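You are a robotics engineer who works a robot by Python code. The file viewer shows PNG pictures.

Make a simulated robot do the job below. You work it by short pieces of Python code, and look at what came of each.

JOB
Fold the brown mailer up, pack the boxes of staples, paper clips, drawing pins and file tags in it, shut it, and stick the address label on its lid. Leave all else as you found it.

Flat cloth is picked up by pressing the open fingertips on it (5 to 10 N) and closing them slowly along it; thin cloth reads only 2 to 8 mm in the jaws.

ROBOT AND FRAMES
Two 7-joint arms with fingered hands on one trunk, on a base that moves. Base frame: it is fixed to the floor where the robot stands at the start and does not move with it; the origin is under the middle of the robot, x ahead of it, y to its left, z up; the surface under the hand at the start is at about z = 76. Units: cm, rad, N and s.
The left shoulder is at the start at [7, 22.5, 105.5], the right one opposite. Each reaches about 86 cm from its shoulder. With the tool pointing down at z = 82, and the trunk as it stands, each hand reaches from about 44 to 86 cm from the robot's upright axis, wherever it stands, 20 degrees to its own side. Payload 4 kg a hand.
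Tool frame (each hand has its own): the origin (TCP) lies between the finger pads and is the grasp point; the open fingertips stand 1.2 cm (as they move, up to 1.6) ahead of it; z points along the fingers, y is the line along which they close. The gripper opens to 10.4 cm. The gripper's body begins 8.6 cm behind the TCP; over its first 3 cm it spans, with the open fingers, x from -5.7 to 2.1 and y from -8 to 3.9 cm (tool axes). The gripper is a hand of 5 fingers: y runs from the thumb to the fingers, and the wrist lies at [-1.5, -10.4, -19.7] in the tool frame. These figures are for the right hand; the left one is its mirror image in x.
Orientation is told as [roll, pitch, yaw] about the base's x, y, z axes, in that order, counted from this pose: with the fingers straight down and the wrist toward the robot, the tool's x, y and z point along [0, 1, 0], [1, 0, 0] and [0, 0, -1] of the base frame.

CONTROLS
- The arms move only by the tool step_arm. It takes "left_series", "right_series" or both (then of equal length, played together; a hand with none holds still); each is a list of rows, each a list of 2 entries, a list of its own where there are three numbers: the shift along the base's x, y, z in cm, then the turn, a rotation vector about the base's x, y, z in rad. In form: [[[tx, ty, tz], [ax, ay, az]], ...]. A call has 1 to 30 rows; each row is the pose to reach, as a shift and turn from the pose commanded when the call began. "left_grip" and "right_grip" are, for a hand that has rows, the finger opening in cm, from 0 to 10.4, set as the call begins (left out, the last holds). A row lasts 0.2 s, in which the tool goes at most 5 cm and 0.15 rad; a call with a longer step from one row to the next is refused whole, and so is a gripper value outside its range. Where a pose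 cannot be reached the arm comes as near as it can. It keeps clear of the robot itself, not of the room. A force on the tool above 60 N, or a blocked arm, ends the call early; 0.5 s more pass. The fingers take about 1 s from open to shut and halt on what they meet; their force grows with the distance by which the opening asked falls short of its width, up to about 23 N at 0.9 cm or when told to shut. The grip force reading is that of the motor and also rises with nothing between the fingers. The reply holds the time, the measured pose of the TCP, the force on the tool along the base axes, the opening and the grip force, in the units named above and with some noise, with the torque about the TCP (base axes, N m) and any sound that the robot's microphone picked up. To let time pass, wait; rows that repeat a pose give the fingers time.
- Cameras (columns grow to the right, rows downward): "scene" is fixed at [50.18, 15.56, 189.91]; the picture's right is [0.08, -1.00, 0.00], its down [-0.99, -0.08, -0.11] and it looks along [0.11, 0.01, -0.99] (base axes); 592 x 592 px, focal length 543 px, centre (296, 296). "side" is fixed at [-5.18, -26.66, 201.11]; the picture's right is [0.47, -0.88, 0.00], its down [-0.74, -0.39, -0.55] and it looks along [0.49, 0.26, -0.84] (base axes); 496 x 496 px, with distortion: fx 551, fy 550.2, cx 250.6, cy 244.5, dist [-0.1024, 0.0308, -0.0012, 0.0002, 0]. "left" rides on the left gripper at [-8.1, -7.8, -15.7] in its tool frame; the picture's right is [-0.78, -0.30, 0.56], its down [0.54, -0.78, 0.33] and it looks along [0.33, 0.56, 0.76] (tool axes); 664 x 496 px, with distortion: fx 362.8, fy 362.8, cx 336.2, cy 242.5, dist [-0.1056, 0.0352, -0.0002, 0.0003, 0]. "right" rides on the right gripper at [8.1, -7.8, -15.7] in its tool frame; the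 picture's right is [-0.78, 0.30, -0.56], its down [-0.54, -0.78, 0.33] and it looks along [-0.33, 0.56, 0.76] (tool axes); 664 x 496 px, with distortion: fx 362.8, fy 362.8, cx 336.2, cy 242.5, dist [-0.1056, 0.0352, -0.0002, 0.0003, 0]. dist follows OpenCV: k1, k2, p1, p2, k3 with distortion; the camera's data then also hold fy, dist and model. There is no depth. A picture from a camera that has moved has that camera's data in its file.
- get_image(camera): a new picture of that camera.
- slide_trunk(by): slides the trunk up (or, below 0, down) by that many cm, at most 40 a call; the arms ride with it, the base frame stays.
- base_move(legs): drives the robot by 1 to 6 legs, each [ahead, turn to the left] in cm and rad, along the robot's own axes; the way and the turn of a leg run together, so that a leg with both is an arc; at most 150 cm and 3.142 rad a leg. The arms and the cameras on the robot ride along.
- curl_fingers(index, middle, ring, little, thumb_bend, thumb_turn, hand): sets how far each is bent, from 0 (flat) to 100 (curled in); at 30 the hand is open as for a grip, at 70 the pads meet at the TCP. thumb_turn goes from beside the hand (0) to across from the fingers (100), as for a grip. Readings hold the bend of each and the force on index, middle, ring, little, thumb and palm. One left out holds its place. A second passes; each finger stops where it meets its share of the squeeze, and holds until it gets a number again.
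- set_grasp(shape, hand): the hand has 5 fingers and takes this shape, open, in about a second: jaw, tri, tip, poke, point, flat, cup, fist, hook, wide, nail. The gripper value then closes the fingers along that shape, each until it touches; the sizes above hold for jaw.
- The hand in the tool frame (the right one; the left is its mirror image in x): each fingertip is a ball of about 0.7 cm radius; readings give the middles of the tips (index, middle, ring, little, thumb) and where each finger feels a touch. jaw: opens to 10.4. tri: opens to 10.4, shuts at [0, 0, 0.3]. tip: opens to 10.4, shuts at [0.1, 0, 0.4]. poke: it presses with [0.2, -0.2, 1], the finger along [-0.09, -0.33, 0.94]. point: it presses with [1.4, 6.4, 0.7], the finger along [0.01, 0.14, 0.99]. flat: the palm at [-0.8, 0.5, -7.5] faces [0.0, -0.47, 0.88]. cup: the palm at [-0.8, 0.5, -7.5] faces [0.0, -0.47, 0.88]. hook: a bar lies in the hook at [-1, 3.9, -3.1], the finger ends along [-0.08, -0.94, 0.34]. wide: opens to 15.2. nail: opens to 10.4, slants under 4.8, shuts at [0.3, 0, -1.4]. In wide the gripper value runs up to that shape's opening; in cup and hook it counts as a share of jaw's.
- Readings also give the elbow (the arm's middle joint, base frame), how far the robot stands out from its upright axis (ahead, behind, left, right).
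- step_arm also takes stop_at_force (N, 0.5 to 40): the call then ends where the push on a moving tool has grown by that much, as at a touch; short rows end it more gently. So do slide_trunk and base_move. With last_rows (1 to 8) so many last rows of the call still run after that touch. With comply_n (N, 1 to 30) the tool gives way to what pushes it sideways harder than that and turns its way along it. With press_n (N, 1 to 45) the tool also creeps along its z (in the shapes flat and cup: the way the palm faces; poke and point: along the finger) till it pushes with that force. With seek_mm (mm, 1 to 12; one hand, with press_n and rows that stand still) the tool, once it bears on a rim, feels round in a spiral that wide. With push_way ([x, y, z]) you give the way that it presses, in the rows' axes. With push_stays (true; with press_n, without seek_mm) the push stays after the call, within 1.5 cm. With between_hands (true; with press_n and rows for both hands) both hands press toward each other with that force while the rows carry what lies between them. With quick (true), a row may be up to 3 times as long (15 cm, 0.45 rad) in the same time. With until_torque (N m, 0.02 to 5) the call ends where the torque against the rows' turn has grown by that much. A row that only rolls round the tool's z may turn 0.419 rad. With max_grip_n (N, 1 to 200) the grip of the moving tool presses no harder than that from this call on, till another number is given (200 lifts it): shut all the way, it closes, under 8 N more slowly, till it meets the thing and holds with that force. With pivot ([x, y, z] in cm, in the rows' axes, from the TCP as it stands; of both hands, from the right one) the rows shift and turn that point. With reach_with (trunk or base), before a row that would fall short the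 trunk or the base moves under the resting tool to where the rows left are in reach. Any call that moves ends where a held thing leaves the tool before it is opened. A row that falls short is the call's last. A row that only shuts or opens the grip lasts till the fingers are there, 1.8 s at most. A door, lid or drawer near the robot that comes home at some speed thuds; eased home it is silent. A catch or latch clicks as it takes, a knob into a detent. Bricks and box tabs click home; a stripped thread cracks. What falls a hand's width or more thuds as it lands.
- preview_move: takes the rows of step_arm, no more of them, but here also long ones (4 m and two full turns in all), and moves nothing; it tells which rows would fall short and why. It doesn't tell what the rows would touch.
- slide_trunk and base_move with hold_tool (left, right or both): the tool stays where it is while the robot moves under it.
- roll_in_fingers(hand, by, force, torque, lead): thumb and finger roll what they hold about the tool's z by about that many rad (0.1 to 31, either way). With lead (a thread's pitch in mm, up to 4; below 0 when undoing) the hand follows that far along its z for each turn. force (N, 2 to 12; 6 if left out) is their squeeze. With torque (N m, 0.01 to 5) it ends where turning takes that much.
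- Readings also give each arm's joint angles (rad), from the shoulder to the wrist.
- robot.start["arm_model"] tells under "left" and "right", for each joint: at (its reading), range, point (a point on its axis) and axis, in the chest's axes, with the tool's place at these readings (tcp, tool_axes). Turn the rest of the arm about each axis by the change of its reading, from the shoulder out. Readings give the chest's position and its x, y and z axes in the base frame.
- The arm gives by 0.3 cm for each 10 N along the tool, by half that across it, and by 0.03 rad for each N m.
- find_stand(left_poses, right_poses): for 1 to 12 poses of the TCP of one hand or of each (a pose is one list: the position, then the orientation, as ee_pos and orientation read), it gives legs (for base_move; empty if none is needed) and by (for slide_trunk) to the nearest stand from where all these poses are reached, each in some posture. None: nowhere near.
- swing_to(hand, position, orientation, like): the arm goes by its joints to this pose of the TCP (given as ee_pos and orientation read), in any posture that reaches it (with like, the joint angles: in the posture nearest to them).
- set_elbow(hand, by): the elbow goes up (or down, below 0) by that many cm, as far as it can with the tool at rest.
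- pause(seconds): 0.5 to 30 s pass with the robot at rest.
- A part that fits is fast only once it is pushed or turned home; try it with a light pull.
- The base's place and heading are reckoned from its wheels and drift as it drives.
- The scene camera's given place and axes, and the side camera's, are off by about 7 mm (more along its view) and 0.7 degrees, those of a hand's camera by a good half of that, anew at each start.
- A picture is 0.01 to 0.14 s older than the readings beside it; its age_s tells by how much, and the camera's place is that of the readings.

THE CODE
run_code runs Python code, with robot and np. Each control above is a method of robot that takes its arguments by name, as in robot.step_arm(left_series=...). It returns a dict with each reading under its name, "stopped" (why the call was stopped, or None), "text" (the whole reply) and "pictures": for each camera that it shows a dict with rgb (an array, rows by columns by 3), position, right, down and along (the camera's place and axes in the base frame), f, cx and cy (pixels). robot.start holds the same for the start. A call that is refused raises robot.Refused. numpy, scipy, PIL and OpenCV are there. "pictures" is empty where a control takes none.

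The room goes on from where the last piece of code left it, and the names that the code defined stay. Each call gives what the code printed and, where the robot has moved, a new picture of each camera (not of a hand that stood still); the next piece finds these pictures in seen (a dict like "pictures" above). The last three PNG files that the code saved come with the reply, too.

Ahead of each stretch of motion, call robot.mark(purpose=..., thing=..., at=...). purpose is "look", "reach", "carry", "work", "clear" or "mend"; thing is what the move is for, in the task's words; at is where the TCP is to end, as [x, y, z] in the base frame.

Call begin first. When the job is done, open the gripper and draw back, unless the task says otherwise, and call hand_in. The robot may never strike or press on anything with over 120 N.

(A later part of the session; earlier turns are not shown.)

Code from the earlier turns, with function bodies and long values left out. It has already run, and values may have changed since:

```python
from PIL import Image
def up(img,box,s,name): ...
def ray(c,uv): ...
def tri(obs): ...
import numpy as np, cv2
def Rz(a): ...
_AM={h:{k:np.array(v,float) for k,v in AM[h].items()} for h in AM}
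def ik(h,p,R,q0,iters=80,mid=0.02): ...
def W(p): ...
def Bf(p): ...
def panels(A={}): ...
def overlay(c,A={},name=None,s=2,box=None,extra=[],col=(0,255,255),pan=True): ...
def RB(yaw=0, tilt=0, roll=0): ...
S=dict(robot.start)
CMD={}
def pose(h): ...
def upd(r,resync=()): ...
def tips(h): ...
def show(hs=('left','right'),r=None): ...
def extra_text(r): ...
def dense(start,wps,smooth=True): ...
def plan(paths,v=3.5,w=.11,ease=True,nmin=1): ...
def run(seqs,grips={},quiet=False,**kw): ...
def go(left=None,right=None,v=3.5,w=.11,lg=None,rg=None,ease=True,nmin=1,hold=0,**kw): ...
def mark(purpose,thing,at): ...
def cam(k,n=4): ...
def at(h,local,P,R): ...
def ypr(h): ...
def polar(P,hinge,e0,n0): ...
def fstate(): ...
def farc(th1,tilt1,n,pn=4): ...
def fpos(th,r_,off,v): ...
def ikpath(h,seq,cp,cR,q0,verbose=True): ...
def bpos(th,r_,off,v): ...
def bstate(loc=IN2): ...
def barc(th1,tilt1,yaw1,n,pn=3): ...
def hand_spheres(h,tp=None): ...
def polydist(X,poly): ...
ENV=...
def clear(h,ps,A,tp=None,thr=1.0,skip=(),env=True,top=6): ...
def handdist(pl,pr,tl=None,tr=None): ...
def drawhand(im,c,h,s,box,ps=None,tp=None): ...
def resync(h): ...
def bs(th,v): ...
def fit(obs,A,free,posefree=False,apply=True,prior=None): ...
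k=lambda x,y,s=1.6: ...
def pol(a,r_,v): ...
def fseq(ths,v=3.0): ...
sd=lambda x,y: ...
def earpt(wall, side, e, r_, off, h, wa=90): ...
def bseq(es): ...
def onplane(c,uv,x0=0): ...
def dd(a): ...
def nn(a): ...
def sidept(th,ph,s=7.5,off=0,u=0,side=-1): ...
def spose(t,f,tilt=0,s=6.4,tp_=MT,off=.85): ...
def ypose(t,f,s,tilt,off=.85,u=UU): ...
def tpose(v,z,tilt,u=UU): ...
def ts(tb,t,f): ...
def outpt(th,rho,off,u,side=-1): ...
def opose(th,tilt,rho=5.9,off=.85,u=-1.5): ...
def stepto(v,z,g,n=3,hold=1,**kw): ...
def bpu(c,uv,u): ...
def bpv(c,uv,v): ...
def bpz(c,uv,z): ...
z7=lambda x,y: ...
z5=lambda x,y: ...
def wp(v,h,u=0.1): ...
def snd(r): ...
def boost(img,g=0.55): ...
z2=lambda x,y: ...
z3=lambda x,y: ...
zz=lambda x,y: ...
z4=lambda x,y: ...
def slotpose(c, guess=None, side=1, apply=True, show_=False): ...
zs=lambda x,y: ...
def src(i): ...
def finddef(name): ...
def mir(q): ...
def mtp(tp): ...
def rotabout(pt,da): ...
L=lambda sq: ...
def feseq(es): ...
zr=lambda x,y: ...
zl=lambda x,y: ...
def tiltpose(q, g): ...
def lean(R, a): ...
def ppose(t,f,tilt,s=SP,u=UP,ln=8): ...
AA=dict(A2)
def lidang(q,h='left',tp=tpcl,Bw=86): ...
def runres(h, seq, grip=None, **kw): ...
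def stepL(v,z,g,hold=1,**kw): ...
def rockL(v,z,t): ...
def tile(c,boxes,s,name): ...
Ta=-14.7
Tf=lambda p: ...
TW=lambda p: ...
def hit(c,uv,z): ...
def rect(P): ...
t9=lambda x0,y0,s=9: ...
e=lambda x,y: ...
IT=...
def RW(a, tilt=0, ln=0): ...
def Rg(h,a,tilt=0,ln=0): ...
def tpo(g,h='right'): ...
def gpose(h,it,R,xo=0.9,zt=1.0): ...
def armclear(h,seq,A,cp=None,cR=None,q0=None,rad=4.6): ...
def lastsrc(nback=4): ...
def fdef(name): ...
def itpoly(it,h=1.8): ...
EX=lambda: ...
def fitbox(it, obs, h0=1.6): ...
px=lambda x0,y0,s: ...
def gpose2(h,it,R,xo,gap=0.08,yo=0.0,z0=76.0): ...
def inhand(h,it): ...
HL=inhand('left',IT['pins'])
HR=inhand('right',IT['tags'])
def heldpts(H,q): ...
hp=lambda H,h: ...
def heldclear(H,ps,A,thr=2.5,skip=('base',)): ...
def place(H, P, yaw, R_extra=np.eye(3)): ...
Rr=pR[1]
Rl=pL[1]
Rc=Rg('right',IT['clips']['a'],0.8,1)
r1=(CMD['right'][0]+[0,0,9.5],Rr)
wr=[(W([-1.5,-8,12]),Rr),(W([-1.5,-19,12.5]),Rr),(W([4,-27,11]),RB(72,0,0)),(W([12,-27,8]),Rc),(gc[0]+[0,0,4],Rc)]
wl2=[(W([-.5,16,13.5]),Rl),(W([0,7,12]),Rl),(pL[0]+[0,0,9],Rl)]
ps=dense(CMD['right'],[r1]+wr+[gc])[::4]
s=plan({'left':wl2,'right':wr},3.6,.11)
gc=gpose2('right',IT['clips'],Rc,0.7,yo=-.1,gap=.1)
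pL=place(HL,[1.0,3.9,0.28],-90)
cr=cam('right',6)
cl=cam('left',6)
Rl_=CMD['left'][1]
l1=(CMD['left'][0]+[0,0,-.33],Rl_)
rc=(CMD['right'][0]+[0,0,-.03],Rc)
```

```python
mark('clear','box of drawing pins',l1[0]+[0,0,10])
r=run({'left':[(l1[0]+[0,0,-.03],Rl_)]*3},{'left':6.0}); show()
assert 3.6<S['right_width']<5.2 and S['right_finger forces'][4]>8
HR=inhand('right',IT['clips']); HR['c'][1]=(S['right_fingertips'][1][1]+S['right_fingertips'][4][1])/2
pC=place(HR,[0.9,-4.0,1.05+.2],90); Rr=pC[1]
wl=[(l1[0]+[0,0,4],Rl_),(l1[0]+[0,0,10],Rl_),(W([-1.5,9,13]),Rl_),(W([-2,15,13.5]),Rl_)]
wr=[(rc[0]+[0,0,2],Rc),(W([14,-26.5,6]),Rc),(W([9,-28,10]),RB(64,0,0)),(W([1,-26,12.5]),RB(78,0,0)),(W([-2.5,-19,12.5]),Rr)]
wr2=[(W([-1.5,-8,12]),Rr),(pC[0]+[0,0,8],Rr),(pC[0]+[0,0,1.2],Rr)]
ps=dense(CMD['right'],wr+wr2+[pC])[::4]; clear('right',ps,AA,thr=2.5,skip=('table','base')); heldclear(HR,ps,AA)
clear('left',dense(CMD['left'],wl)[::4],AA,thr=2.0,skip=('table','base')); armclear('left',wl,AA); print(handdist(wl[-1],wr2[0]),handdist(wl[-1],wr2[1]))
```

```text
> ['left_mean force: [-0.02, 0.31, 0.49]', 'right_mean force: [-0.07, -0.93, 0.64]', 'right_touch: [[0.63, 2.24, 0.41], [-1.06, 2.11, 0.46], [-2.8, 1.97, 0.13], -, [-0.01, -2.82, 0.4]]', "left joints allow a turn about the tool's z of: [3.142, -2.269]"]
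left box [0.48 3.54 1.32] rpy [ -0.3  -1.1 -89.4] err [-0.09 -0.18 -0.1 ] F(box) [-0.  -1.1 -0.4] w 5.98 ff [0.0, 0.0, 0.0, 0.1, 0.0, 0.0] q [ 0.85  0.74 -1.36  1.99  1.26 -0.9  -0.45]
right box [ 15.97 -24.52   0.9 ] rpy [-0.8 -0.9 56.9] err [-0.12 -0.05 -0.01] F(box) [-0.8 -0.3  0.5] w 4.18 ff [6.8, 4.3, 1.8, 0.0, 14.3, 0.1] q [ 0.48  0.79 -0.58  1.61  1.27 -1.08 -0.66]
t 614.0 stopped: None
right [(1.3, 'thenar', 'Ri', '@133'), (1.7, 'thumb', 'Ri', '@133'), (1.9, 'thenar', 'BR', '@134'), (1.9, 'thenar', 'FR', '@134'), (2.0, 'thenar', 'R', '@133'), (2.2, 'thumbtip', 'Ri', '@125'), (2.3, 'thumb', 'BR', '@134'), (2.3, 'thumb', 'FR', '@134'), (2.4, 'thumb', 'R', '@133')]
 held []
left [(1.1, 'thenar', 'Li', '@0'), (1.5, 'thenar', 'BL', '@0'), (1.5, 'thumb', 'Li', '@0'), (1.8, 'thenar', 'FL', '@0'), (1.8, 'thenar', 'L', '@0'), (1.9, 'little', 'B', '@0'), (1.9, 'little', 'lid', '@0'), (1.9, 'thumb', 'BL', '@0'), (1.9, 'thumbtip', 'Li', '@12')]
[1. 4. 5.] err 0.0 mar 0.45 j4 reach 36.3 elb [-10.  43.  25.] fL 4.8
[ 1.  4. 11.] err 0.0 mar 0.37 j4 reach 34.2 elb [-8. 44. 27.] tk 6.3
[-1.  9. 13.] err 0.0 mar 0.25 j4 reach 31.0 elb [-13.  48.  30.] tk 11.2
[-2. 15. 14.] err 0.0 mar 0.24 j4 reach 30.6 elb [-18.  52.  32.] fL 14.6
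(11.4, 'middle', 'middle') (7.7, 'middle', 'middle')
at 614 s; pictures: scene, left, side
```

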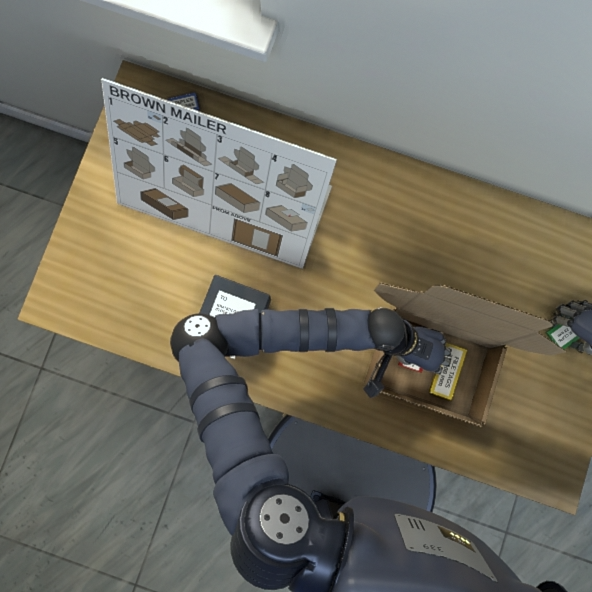

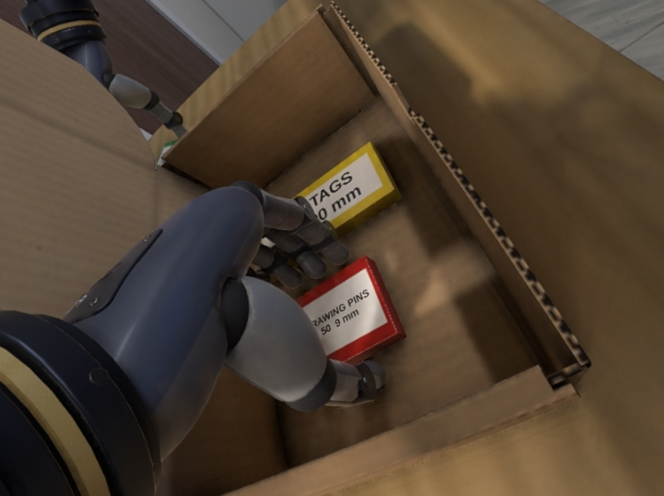

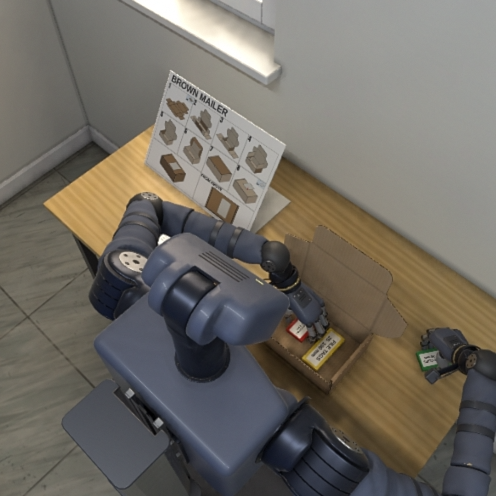

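```python
wl=[(l1[0]+[0,0,4],Rl_),(l1[0]+[0,0,10],Rl_),(W([-1.5,9,13]),Rl_),(W([-2,20,13.5]),Rl_)]
mark('carry','box of paper clips',pC[0])
r=go(left=wl,right=wr,v=3.4)
if not r['stopped']:
    r=go(right=wr2,v=3.2)
    r=go(right=[(pC[0]+[0,0,-.5],Rr)],v=.42,ease=False,stop_at_force=2.0)
show(); print(np.round(Bf(heldpts(HR,pose('right')))[:4],2))
cr=cam('right',6); cl=cam('left',6); overlay(cl,AA,'a.png',1.6); overlay(cr,AA,'b.png',1.6,pan=False)
```

```text
> ['right_touch: [[0.61, 2.15, 0.43], [-1.04, 2.14, 0.37], [-2.7, 2.03, 0.14], -, [-0.07, -2.65, 0.32]]', "left joints allow a turn about the tool's z of: [3.142, -0.698]", "right joints allow a turn about the tool's z of: [0.698, -3.142]"]
  > ['right_touch: [[0.64, 2.11, 0.41], [-1.1, 2.13, 0.43], [-2.68, 2.07, 0.08], -, [-0.03, -2.66, 0.3]]', "right joints allow a turn about the tool's z of: [2.269, -3.142]"]
  > ['right_touch: [[0.6, 2.22, 0.41], [-1.12, 2.14, 0.38], [-2.7, 2.02, 0.16], -, [-0.03, -2.65, 0.21]]', "right joints allow a turn about the tool's z of: [2.269, -3.142]", "stopped in row 5 (right hand): the force on the tool changed by as much as was asked; the commanded pose now lies on the row's line, as far along as the tool got"]
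left box [-2.   19.63 13.49] rpy [ -0.4  -1.2 -89.4] err [ 0.   -0.37 -0.01] F(box) [-0.   0.1 -0.4] w 5.98 ff [0.1, 0.0, 0.0, 0.0, 0.0, 0.0] q [ 0.9   1.31 -1.1   2.24  1.8  -1.03 -0.8 ]
right box [ 0.25 -3.74  2.5 ] rpy [-1.  -1.1 90. ] err [0. 0. 0.] F(box) [0.6 1.2 0.4] w 4.1 ff [7.1, 4.5, 2.7, 0.0, 14.2, 0.0] q [ 0.49  0.58 -0.89  2.02  1.1  -1.25 -0.57]
t 619.8 stopped: stopped in row 5 (right hand): the force on the tool changed by as much as was asked; the commanded pose now lies on the row's line, as far along as the tool got
[[ 4.7  -6.45  1.32]
 [ 4.7  -1.62  1.34]
 [-2.56 -1.62  1.31]
 [-2.56 -6.46  1.29]]
at 620 s; pictures: scene, right, left, side, a.png, b.png
```

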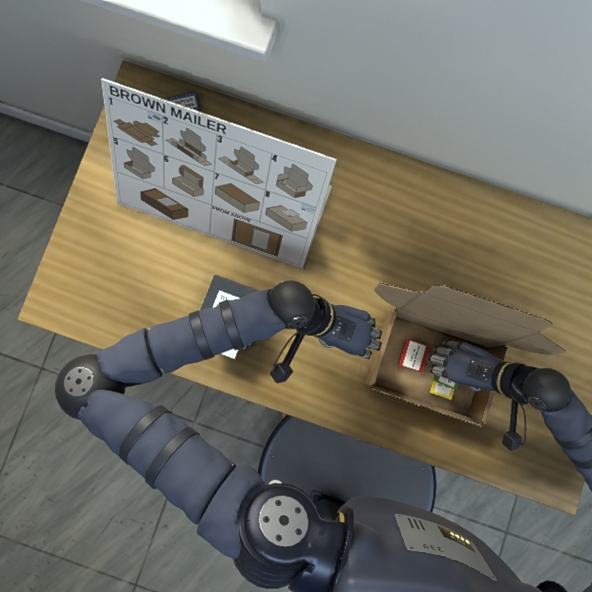

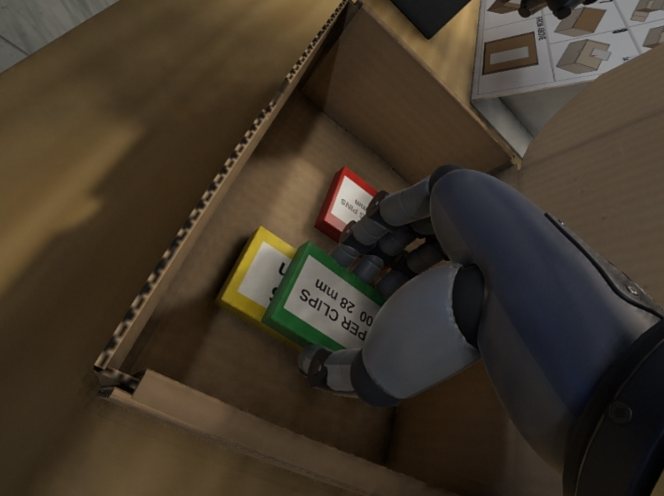

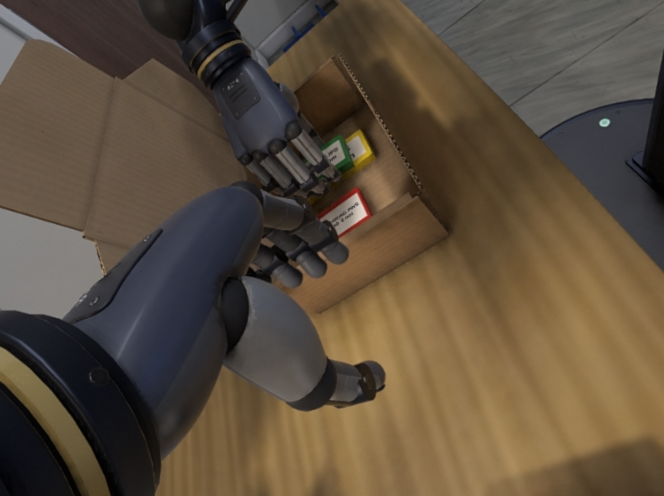

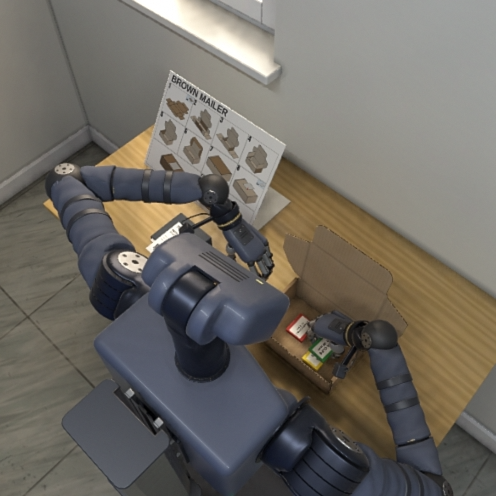

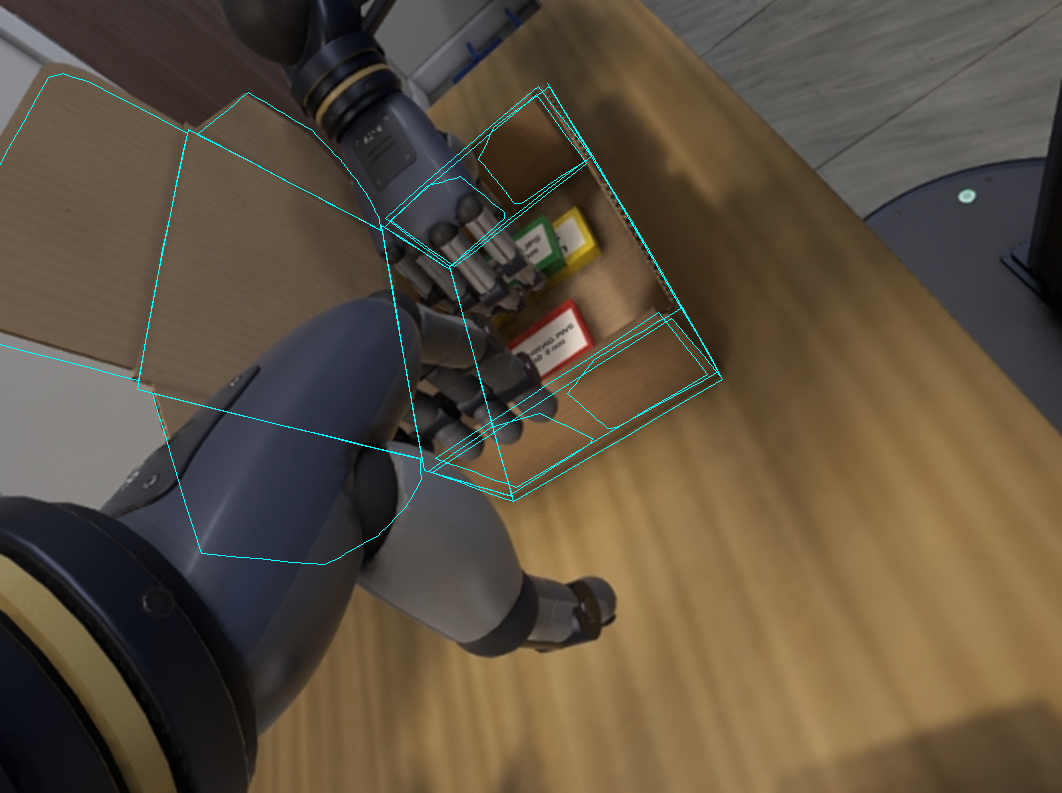

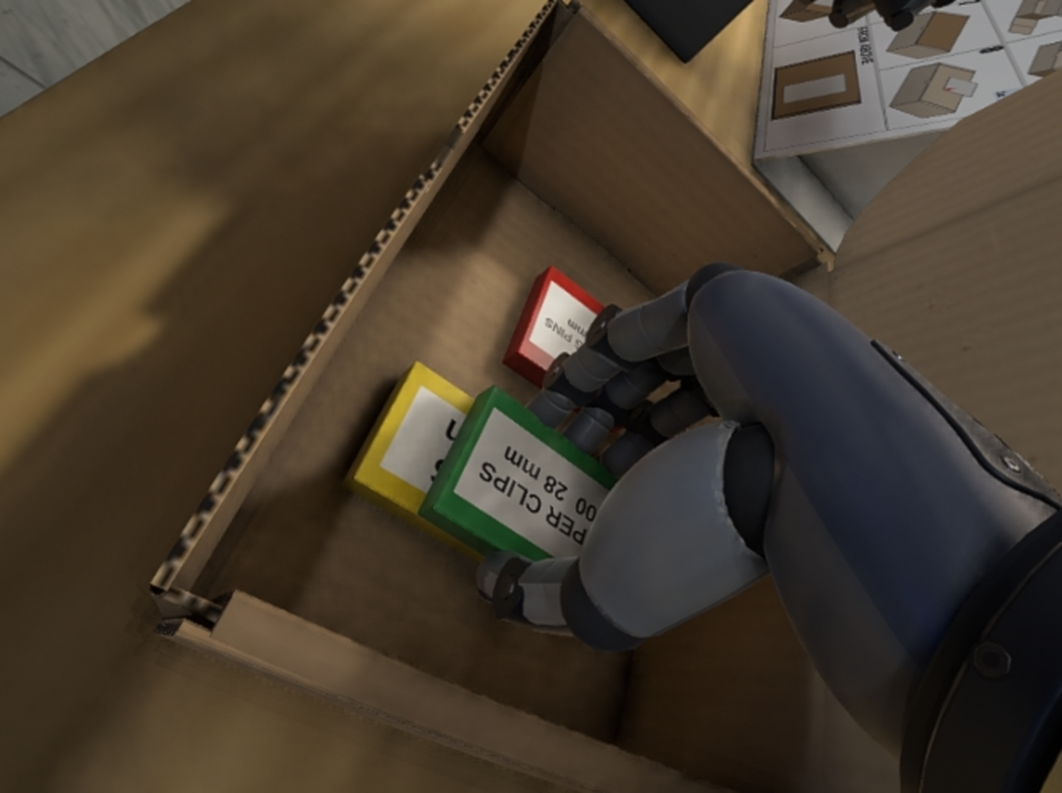

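```python
resync('right'); r1=CMD['right']
mark('clear','box of paper clips',W([-2.5,-13,13.5]))
run({'right':[(r1[0]+[0,0,.03],Rr)]*3},{'right':5.8},quiet=True)
r=go(right=[(r1[0]+[0,0,3],Rr),(r1[0]+[0,0,8.6],Rr),(W([-1.5,-8,13]),Rr),(W([-2.5,-13,13.5]),Rr)],v=3.2); show()
print(S['trunk travel left (down, up)'],S['stands out'],np.round(Tf(S['left_elbow']),1),np.round(Tf(S['right_elbow']),1),np.round(Tf(S['chest position']),1))
cs=cam('scene',16); up(boost(cs['rgb'],0.7),(160,80,210,130),20,'a.png')
cd=cam('side',12); up(boost(cd['rgb'],0.8),(130,40,330,260),5,'b.png')
cr=cam('right',6); overlay(cr,AA,'c.png',1.6)
```

```text
> ["right joints allow a turn about the tool's z of: [0.524, -3.316]"]
left box [-2.   19.62 13.51] rpy [ -0.4  -1.2 -89.4] err [-0.   -0.38  0.01] F(box) [ 0.   0.7 -0.2] w 5.98 ff [0.0, 0.0, 0.0, 0.1, 0.2, 0.0] q [ 0.9   1.31 -1.1   2.24  1.8  -1.03 -0.8 ]
right box [ -2.57 -12.92  13.74] rpy [-0.5 -1.  89.9] err [-0.07  0.08  0.24] F(box) [-0.3 -0.4 -0.8] w 5.84 ff [0.0, 0.0, 0.0, 0.1, 0.0, 0.0] q [ 0.53  0.88 -0.63  2.3   1.45 -1.38 -0.51]
t 622.5 stopped: None
[-66.1, 27.9] [42.0, 27.0, 61.1, 54.9] [ 27.1  53.4 110.8] [ 29.9 -47.7  98.1] [ 11.   -0.3 116.6]
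at 622 s; pictures: scene, right, side, a.png, b.png, c.png
```

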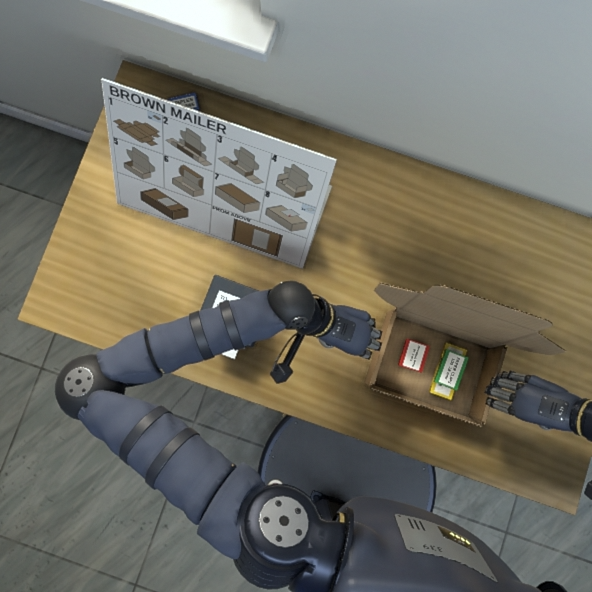

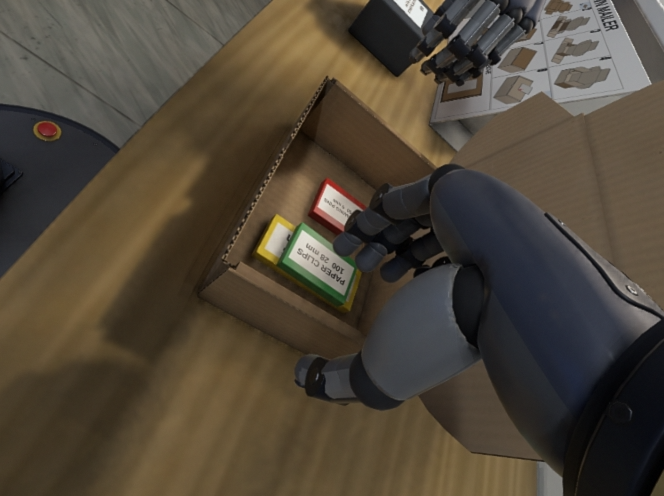

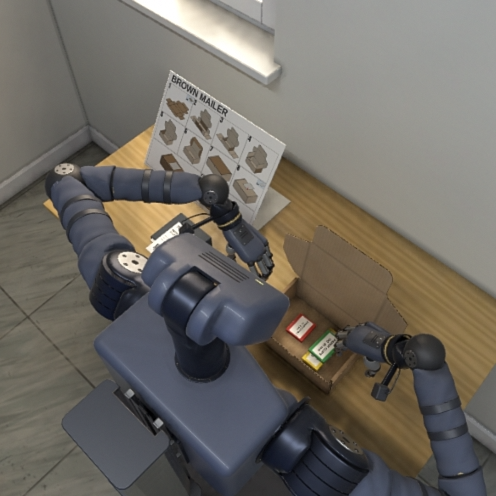

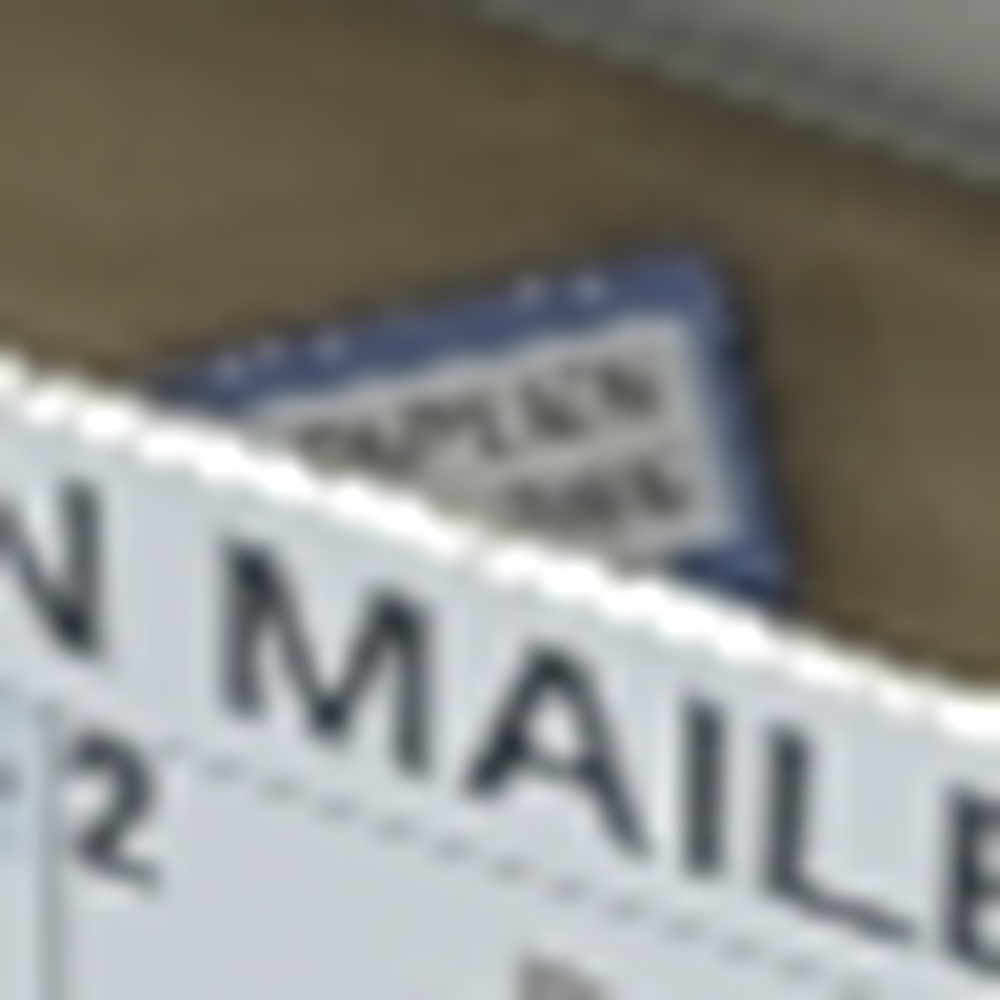

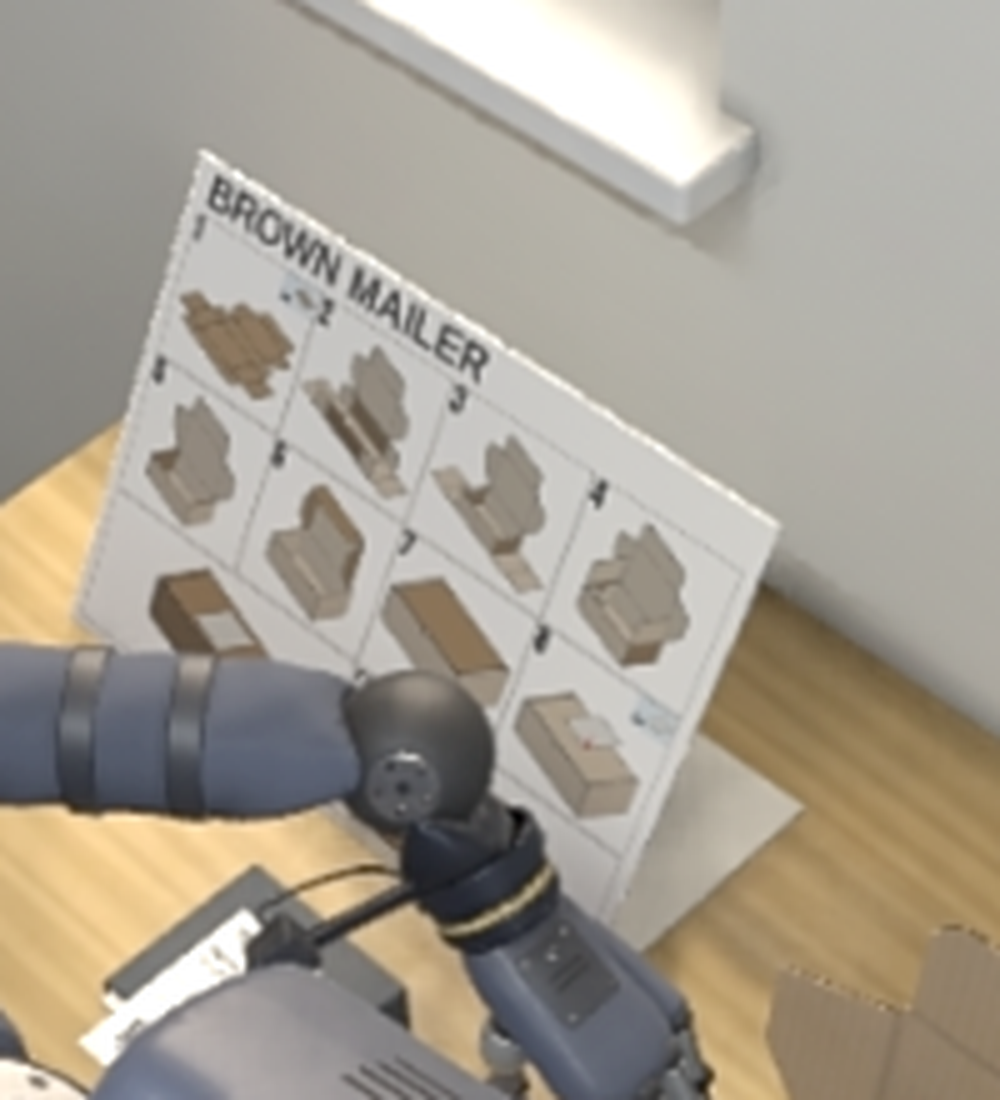

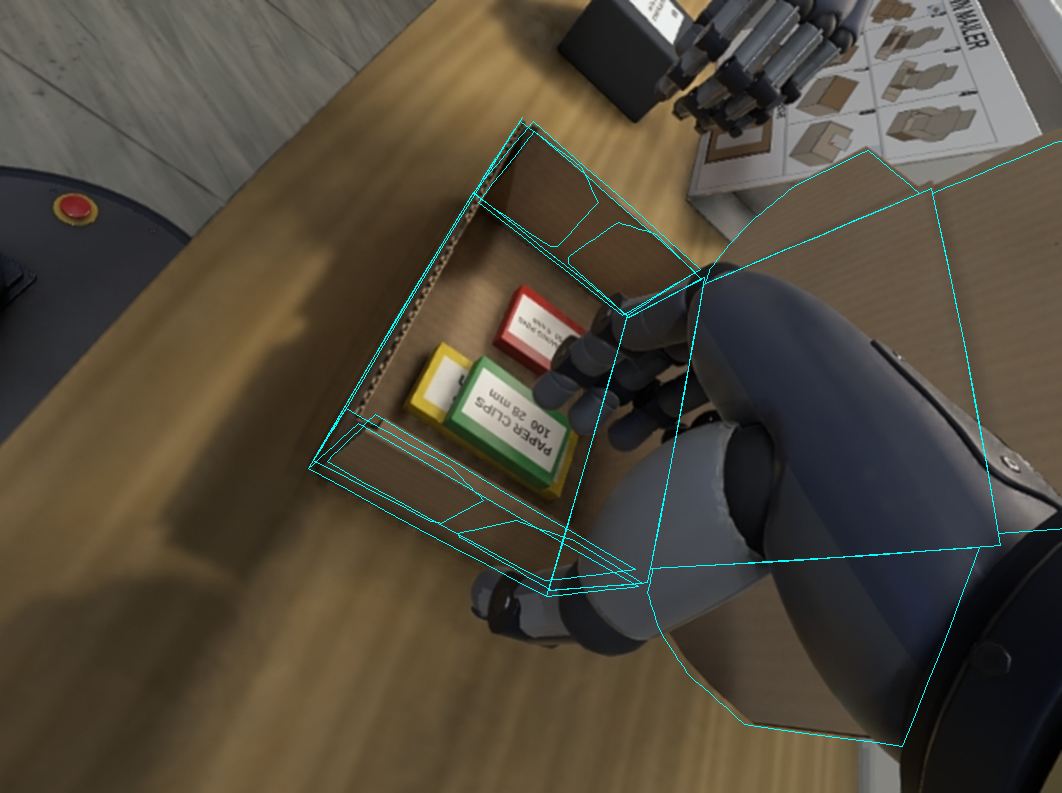

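```python
a=px(160,80,20)
for nm,p,z in [('far-left',(140,390),77.1),('far-right',(700,240),77.1),('near-right top',(775,600),77.1),('lab fr',(680,318),77.1),('lab nr',(735,535),77.1),('lab fl',(240,420),77.1)]:
    print(nm,np.round(Tf(hit(cs,a(*p),z)),2))
print('board',np.round([Tf(p) for p in ENV['board']],1).tolist()); print(ENV.keys())
b=px(130,40,5)
s1=tri([(cs,np.array([480,101])/1.8),(cd,b(680,222))]); print('sill low corner',np.round(Tf(s1[0]),1),s1[1])
s1=tri([(cs,np.array([102.5,79.5])),(cd,b(203,150))]); print('board TL',np.round(Tf(s1[0]),1),s1[1])
s1=tri([(cs,np.array([335.5,160])),(cd,b(780,523))]); print('board TR',np.round(Tf(s1[0]),1),s1[1])
print(_AM['left']['range'], S['chest axes']); 
q=np.array(S['left_joint angles']); cp=np.array(S['chest position'],float); cR=np.array(S['chest axes'],float).T
p,R=pose('left'); q,ep,er,pts=ik('left',cR.T@(p-cp),cR.T@R,q,iters=50); print(np.round(pts,1))
```

```text
far-left [84.12 71.76 77.1 ]
far-right [87.76 66.6  77.1 ]
near-right top [84.18 64.41 77.1 ]
lab fr [86.85 66.5  77.1 ]
lab nr [84.72 65.08 77.1 ]
lab fl [84.16 70.61 77.1 ]
board [[58.8, 31.5, 76.0], [58.8, 73.8, 76.0], [74.1, 73.7, 102.6], [73.7, 31.5, 103.0]]
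dict_keys(['board', 'disp', 'wall'])
sill low corner [ 85.8  48.3 104.9] [array([-1.7,  1.6]), array([ 1.4, -0.5])]
board TL [ 73.8  73.2 103.3] [array([-0.4,  0.2]), array([ 0.3, -0. ])]
board TR [ 73.9  31.7 102.7] [array([ 0.2, -0.2]), array([-0.1,  0. ])]
[[-1.15192  2.96706]
 [-0.40143  2.56563]
 [-2.56563  2.56563]
 [ 0.03491  2.51327]
 [-2.86234  2.86234]
 [-2.00713  2.00713]
 [-3.00197  3.00197]] [[0.9655, -0.2604, 0.0001], [0.2604, 0.9655, 0.0002], [-0.0001, -0.0001, 1.0]]
[[  7.   15.5   0. ]
 [  7.   22.5   0. ]
 [  9.   32.1  -1.6]
 [ 15.5  53.9  -5.8]
 [ 23.2  47.4  -6.6]
 [ 36.4  31.   -7.4]
 [ 36.4  27.6 -11.7]]
at 622 s; pictures: none, as the robot has not moved
```

```python
def hitX(c,uv,X):
    d=ray(c,np.array(uv,float))@Rz(Ta); o=Tf(c['position']); return o+d*(X-o[0])/d[0]
print('sill at wall',np.round(hitX(cs,np.array([500,38])/1.8,91.2),1),np.round(hitX(cd,b(755,125),91.2),1),np.round(hitX(cd,b(755,170),91.2),1))
for X in(84,85,86,87): print(X,np.round(hitX(cs,np.array([481,92])/1.8,X),1),np.round(hitX(cd,b(682,188),X),1),np.round(hitX(cd,b(680,222),X),1))
IT['staples']=dict(c=TW([84.15,68.1,76]),a=Ta-55.5,w=6.3,l=4.2,h=1.1)
ENV['wall']=np.array([TW([91,-60,60]),TW([91,150,60]),TW([91,150,160]),TW([91,-60,160])])
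def handclear(h,q,tp,polys):
    P,rad,nm=hand_spheres(h,tp); X=q[0]+P@q[1].T; out={}
    for n,v in polys.items():
        d=polydist(X,v)-rad; out[n]=(round(float(d.min()),1),nm[d.argmin()])
    return out
def gp3(h,it,R,xo,g,yo=0,gap=.1):
    s=-1 if h=='right' else 1
    q=at(h,[s*xo,yo,0.35],it['c']+[0,0,.7],R); low=(q[0]+tpo(g,h)@R.T)[:,2].min()
    return (q[0]+[0,0,76.78+gap-low],R)
for yaw in(-55.5,-62,-68):
  for ln in(0,-4,-8):
    for xo in(0.3,1.0):
        R=Rg('left',Ta+yaw,1,ln); g=gp3('left',IT['staples'],R,xo,7.6)
        print(yaw,ln,xo,handclear('left',g,tpo(7.6,'left'),{k:ENV[k] for k in('board','wall')}),'wrist',np.round(Tf(g[0]+R@[1.5,-10.4,-19.7]),1))
```

```text
sill at wall [ 91.2  47.9 107.2] [ 91.2  48.4 107.9] [ 91.2  48.2 105. ]
84 [ 84.   47.1 110.5] [ 84.   47.2 108.7] [ 84.   47.3 106.4]
85 [ 85.   47.5 108.6] [ 85.   48.1 107.6] [ 85.   48.1 105.3]
86 [ 86.   47.9 106.8] [ 86.   48.9 106.6] [ 86.   49.  104.2]
87 [ 87.   48.4 104.9] [ 87.   49.8 105.5] [ 87.   49.8 103.1]
-55.5 0 0.3 {'board': (0.2, 'camera'), 'wall': (0.1, 'little')} wrist [79.1 77.6 96.8]
-55.5 0 1.0 {'board': (-0.3, 'camera'), 'wall': (0.7, 'little')} wrist [78.5 77.2 96.8]
-55.5 -4 0.3 {'board': (0.8, 'camera'), 'wall': (-0.1, 'little')} wrist [80.2 78.4 96.7]
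-55.5 -4 1.0 {'board': (0.3, 'camera'), 'wall': (0.5, 'little')} wrist [79.6 78.  96.7]
-55.5 -8 0.3 {'board': (1.4, 'camera'), 'wall': (-0.4, 'little')} wrist [81.3 79.2 96.5]
-55.5 -8 1.0 {'board': (0.9, 'camera'), 'wall': (0.1, 'little')} wrist [80.8 78.8 96.5]
-62 0 0.3 {'board': (0.5, 'camera'), 'wall': (0.3, 'little')} wrist [80.2 78.2 96.8]
-62 0 1.0 {'board': (-0.0, 'camera'), 'wall': (0.9, 'little')} wrist [79.5 77.8 96.8]
-62 -4 0.3 {'board': (1.1, 'camera'), 'wall': (0.0, 'little')} wrist [81.4 78.8 96.7]
-62 -4 1.0 {'board': (0.6, 'camera'), 'wall': (0.6, 'little')} wrist [80.8 78.5 96.7]
-62 -8 0.3 {'board': (1.8, 'camera'), 'wall': (-0.5, 'little')} wrist [82.6 79.5 96.5]
-62 -8 1.0 {'board': (1.3, 'camera'), 'wall': (0.1, 'little')} wrist [82.  79.1 96.5]
-68 0 0.3 {'board': (0.9, 'camera'), 'wall': (0.5, 'little')} wrist [81.2 78.5 96.8]
-68 0 1.0 {'board': (0.3, 'camera'), 'wall': (1.2, 'little')} wrist [80.6 78.3 96.8]
-68 -4 0.3 {'board': (1.6, 'camera'), 'wall': (0.0, 'little')} wrist [82.5 79.  96.7]
-68 -4 1.0 {'board': (1.0, 'camera'), 'wall': (0.7, 'little')} wrist [81.9 78.8 96.7]
-68 -8 0.3 {'board': (2.3, 'camera'), 'wall': (-0.5, 'little')} wrist [83.8 79.6 96.5]
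-68 -8 1.0 {'board': (1.8, 'camera'), 'wall': (0.1, 'little')} wrist [83.2 79.3 96.5]
at 622 s; pictures: none, as the robot has not moved
```

```python
ENV['sill']=np.array([TW([85,47.5,105.3]),TW([91,47.5,105.3]),TW([91,150,105.3]),TW([85,150,105.3])])
def basepath(b0,legs,step=3):
    out=[np.array(b0,float)]
    for d,a in legs:
        n=int(max(abs(d)/step,abs(a)/.06))+1
        for i in range(n):
            x,y,t=out[-1]; tm=t+a/n/2; out.append(np.array([x+d/n*np.cos(tm),y+d/n*np.sin(tm),t+a/n]))
    return np.array(out)
def bodyspheres():
    P=[];Rr_=[];N=[]; cp=np.array(S['chest position'],float); cR=np.array(S['chest axes'],float).T
    for h in('left','right'):
        p,R=pose(h); Ph,rad,nm=hand_spheres(h); P+=list(p+Ph@R.T); Rr_+=list(rad); N+=[h+' '+n for n in nm]
        q,ep,er,pts=ik(h,cR.T@(p-cp),cR.T@R,np.array(S[h+'_joint angles']),iters=30); sh,el,wr=[cR@pts[i]+cp for i in(1,3,5)]
        for x in np.linspace(sh,el,8): P.append(x);Rr_.append(6.5);N.append(h+' upper')
        for x in np.linspace(el,wr,8): P.append(x);Rr_.append(5);N.append(h+' fore')
    return np.array(P),np.array(Rr_),N
def simdrive(legs,held=None,thr=8):
    b0=np.array(S['robot x, y, heading'],float); bp=basepath(b0,legs); P,rad,N=bodyspheres()
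    Pl=(P-[b0[0],b0[1],0])@Rz(np.degrees(b0[2])); polys={n:W(v) for n,v in panels(AA).items() if n in('lid','fL','fR','tk','F','L','R')}; polys.update(ENV); res={}; xmin=99; leg=99
    for k,b in enumerate(bp):
        X=Pl@Rz(np.degrees(b[2])).T+[b[0],b[1],0]; xmin=min(xmin,(Tf(X)[:,0]-rad).min())
        leg=min(leg,np.linalg.norm(Tf([b[0],b[1],0])[:2]-[33,77.5])-27)
        for n,v in polys.items():
            d=polydist(X,v)-rad; i=d.argmin()
            if d[i]<thr and(n not in res or d[i]<res[n][0]): res[n]=(round(float(d[i]),1),N[i],k)
    e=bp[-1]; print('end T',np.round(Tf([e[0],e[1],0])[:2],1),round(np.degrees(e[2])-Ta,1),'rear X',round(xmin),'table leg',round(leg,1),res,len(bp)); return e
r1_=17; r2_=10.6
legsA=[[-r1_*np.pi/2,np.pi/2],[67.5,0],[r2_*np.radians(115),-np.radians(115)]]
e=simdrive(legsA)
cpS=np.array([e[0],e[1],116.6]); cRS=Rz(np.degrees(e[2]))
Rs=Rg('left',Ta-70,1,-2); gs=gp3('left',IT['staples'],Rs,0.6,8.2)
b0=np.array(S['robot x, y, heading'],float); dR=Rz(np.degrees(e[2]-b0[2])); p,R=pose('left'); lS=(dR@(p-[b0[0],b0[1],0])+[e[0],e[1],0],dR@R); print(np.round(Tf(lS[0]),1))
TR=lambda yaw,tilt=0,ln=0:Rg('left',Ta+yaw,tilt,ln)
ws=[(TW([50,74,90]),TR(-100)),(TW([57,84,88]),TR(-90)),(TW([72,85,85]),TR(-80)),(TW([82,79,82]),Rs),(gs[0]+[0,0,2.5],Rs),gs]
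armclear('left',ws,AA,cpS,cRS); clear('left',dense(lS,ws)[::3],AA,tp=tpo(8.2,'left'),thr=3,skip=('table',))
```

```text
end T [ 9.4 60. ] -25.4 rear X -66 table leg 2.3 {'F': (4.9, 'right thumbtip', 10), 'lid': (4.5, 'right upper', 20), 'fL': (6.3, 'left little', 0), 'fR': (3.4, 'right upper', 17), 'tk': (4.6, 'right upper', 20), 'L': (6.1, 'right ringtip', 10), 'R': (4.9, 'right thumbtip', 2), 'disp': (5.5, 'right thumbtip', 75)} 85
[49.5 63.  89.8]
[ 2. 74. 14.] err 0.0 mar 0.20 j4 reach 29.5 elb [-11. 108.  44.] board 19.3
[ 9. 84. 12.] err 0.0 mar 0.53 j4 reach 38.3 elb [-14. 109.  45.] board 21.6
[24. 85.  9.] err 0.0 mar 0.66 j5 reach 51.1 elb [ -5. 105.  38.] sill 8.8
[34. 79.  6.] err 0.0 mar 0.90 j5 reach 58.4 elb [ 2. 97. 31.] sill 1.4
[35. 68.  4.] err 0.0 mar 0.88 j4 reach 59.2 elb [ 5. 90. 28.] sill 2.1
[35. 68.  1.] err 0.0 mar 0.81 j4 reach 60.0 elb [ 5. 89. 27.] board 3.5
left [(-0.3, 'camera', 'board', '@205'), (0.5, 'little', 'wall', '@208'), (0.6, 'littletip', 'wall', '@208'), (0.7, 'palm', 'wall', '@208'), (1.3, 'stalk', 'board', '@206'), (1.6, 'ring', 'wall', '@208'), (1.7, 'wrist', 'sill', '@170'), (1.9, 'ringtip', 'wall', '@208')]
at 622 s; pictures: none, as the robot has not moved
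```

```python
r1_=18; r2_=9.9; a3=np.radians(118)
legsA=[[-r1_*np.pi/4,np.pi/4],[-r1_*np.pi/4,np.pi/4],[67.8,0],[r2_*a3,-a3]]
e=simdrive(legsA)
mark('reach','box of staples',gs[0])
r=upd(robot.base_move(legs=[[float(x) for x in legsA[0]]]),resync=('left','right')); print(r['stopped'],S['robot x, y, heading'])
cr=cam('right',4); cl=cam('left',4)
print([np.round(Tf(hit(cr,p,0))[:2]) for p in [(0,0),(150,0),(300,0),(0,150)]])
Image.fromarray(boost(cr['rgb'],.7)).save('a.png')
```

```text
end T [ 7.9 58.5] -28.4 rear X -67 table leg 4.5 {'F': (4.9, 'right thumbtip', 9), 'lid': (5.5, 'right upper', 21), 'fL': (6.3, 'left little', 0), 'fR': (4.1, 'right upper', 18), 'tk': (5.6, 'right upper', 21), 'L': (6.2, 'left indextip', 0), 'R': (4.9, 'right thumbtip', 3), 'disp': (5.6, 'right thumbtip', 76)} 87
None [0.14, -6.36, 0.528]
[array([-84.,  -1.]), array([-98.,  43.]), array([-122.,  123.]), array([-34.,  -7.])]
at 625 s; pictures: scene, right, left, side, a.png
```

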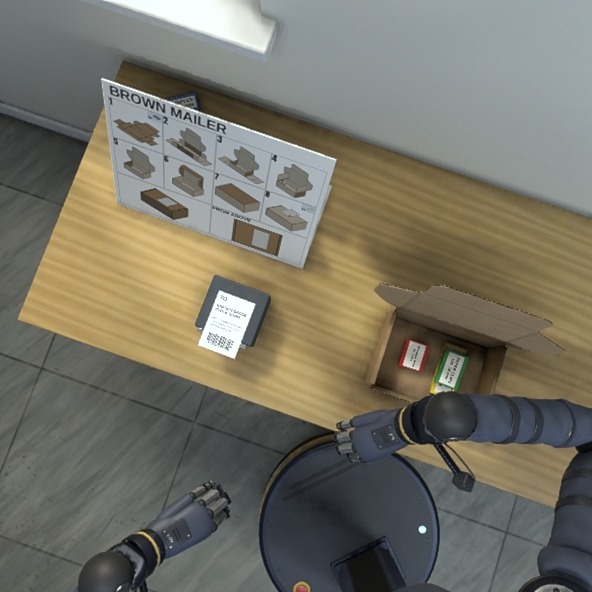

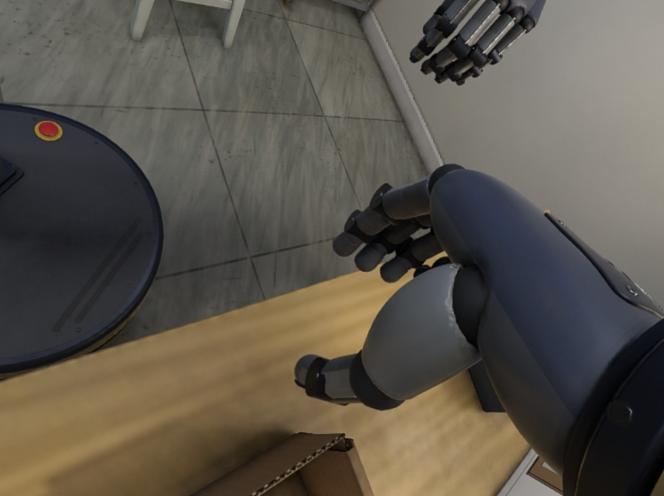

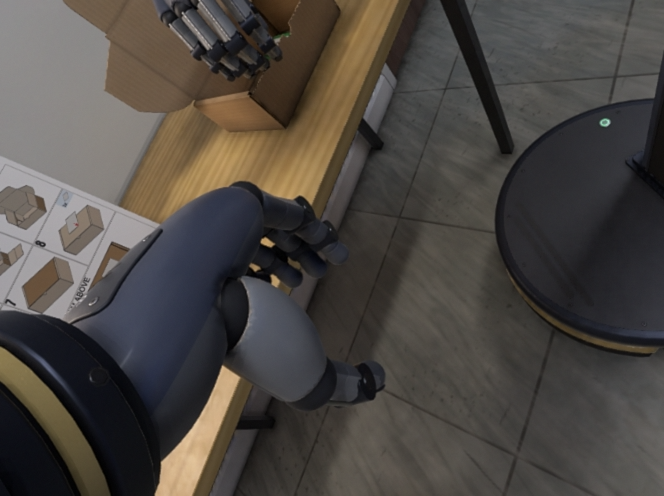

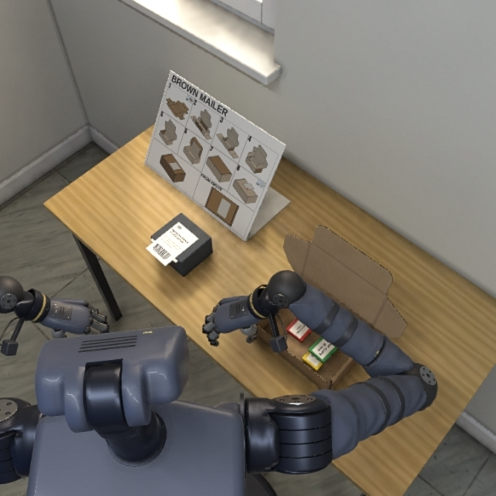

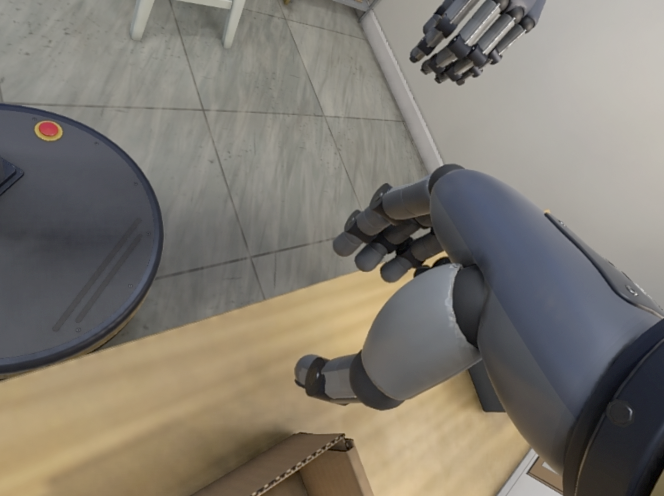

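```python
print([np.round(Tf(hit(cr,p,0))[:2]) for p in [(137,40),(229,47),(287,3),(362,22)]])
cd=cam('side',6); print('table leg',np.round(Tf(hit(cd,(117,320),0)),1),np.round(Tf(hit(cd,(122,315),0)),1),'right leg',np.round(Tf(hit(cl,(508,154),0)),1))
up(boost(cr['rgb'],.8),(80,0,400,130),3.5,'a.png')
```

```text
[array([-77.,  35.]), array([-80.,  71.]), array([-117.,  113.]), array([-120.,  168.])]
table leg [32.6 79.6  0. ] [35.5 79.9  0. ] right leg [ 33.9 -32.1   0. ]
at 625 s; pictures: a.png
```

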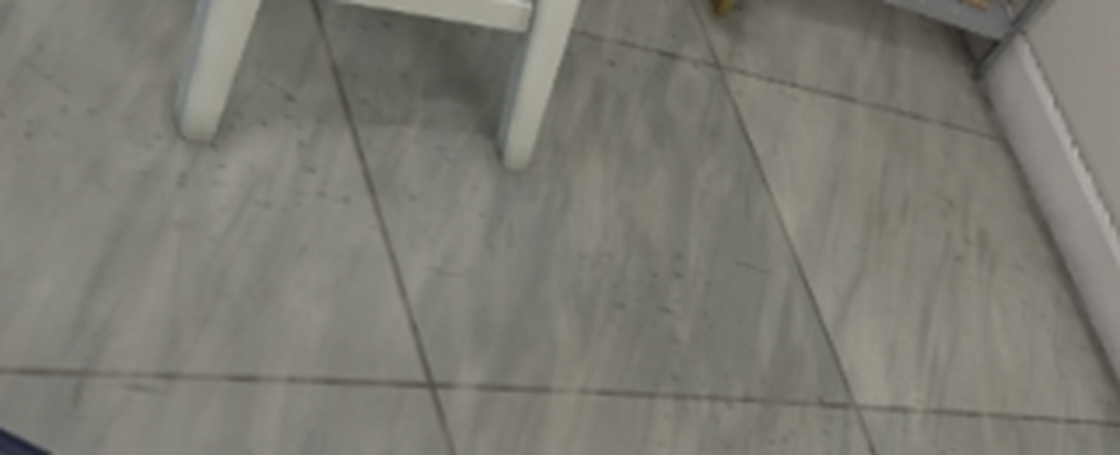

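```python
e=simdrive(legsA[1:])
r=upd(robot.base_move(legs=[[float(x) for x in l] for l in legsA[1:]]),resync=('left','right')); print(r['stopped'],extra_text(r))
b=S['robot x, y, heading']; print(np.round(Tf([b[0],b[1],0]),1),np.degrees(b[2])-Ta); show()
cr=cam('right',4); cl=cam('left',4); cs=cam('scene',6); cd=cam('side',6)
cl_=lambda P:np.vstack([P,P[:1]])
EXB=[cl_(ENV['board']),cl_(ENV['disp'])]
overlay(cl,AA,'a.png',1.6,extra=EXB); overlay(cr,AA,'b.png',1.6,extra=EXB)
overlay(cs,AA,'c.png',1.8,extra=EXB+[t[None] for t in np.vstack([tips('left'),tips('right')])])
```

```text
end T [ 7.2 58.2] -28.0 rear X -68 table leg 5.2 {'F': (7.3, 'right thumbtip', 0), 'fR': (4.5, 'right upper', 4), 'lid': (6.0, 'right upper', 7), 'tk': (6.0, 'right upper', 7), 'disp': (5.8, 'right thumbtip', 62)} 73
None ['cut short: leg 3']
[ 7.9 58.1  0. ] -28.157243075785576
left box [ 0.15 59.31 13.47] rpy [  -0.3   -1.2 -117.2] err [0. 0. 0.] F(box) [-0.7 -0.6 -0.3] w 5.98 ff [0.1, 0.0, 0.0, 0.0, 0.1, 0.0] q [ 0.9   1.31 -1.1   2.24  1.8  -1.03 -0.8 ]
right box [-15.51  30.63  13.85] rpy [-0.4 -1.  62.2] err [0. 0. 0.] F(box) [ 0.6 -0.3  0.1] w 5.84 ff [0.1, 0.0, 0.0, 0.0, 0.1, 0.0] q [ 0.53  0.88 -0.63  2.3   1.45 -1.38 -0.51]
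t 635.7 stopped: None
at 636 s; pictures: scene, right, left, side, a.png, b.png, c.png
```

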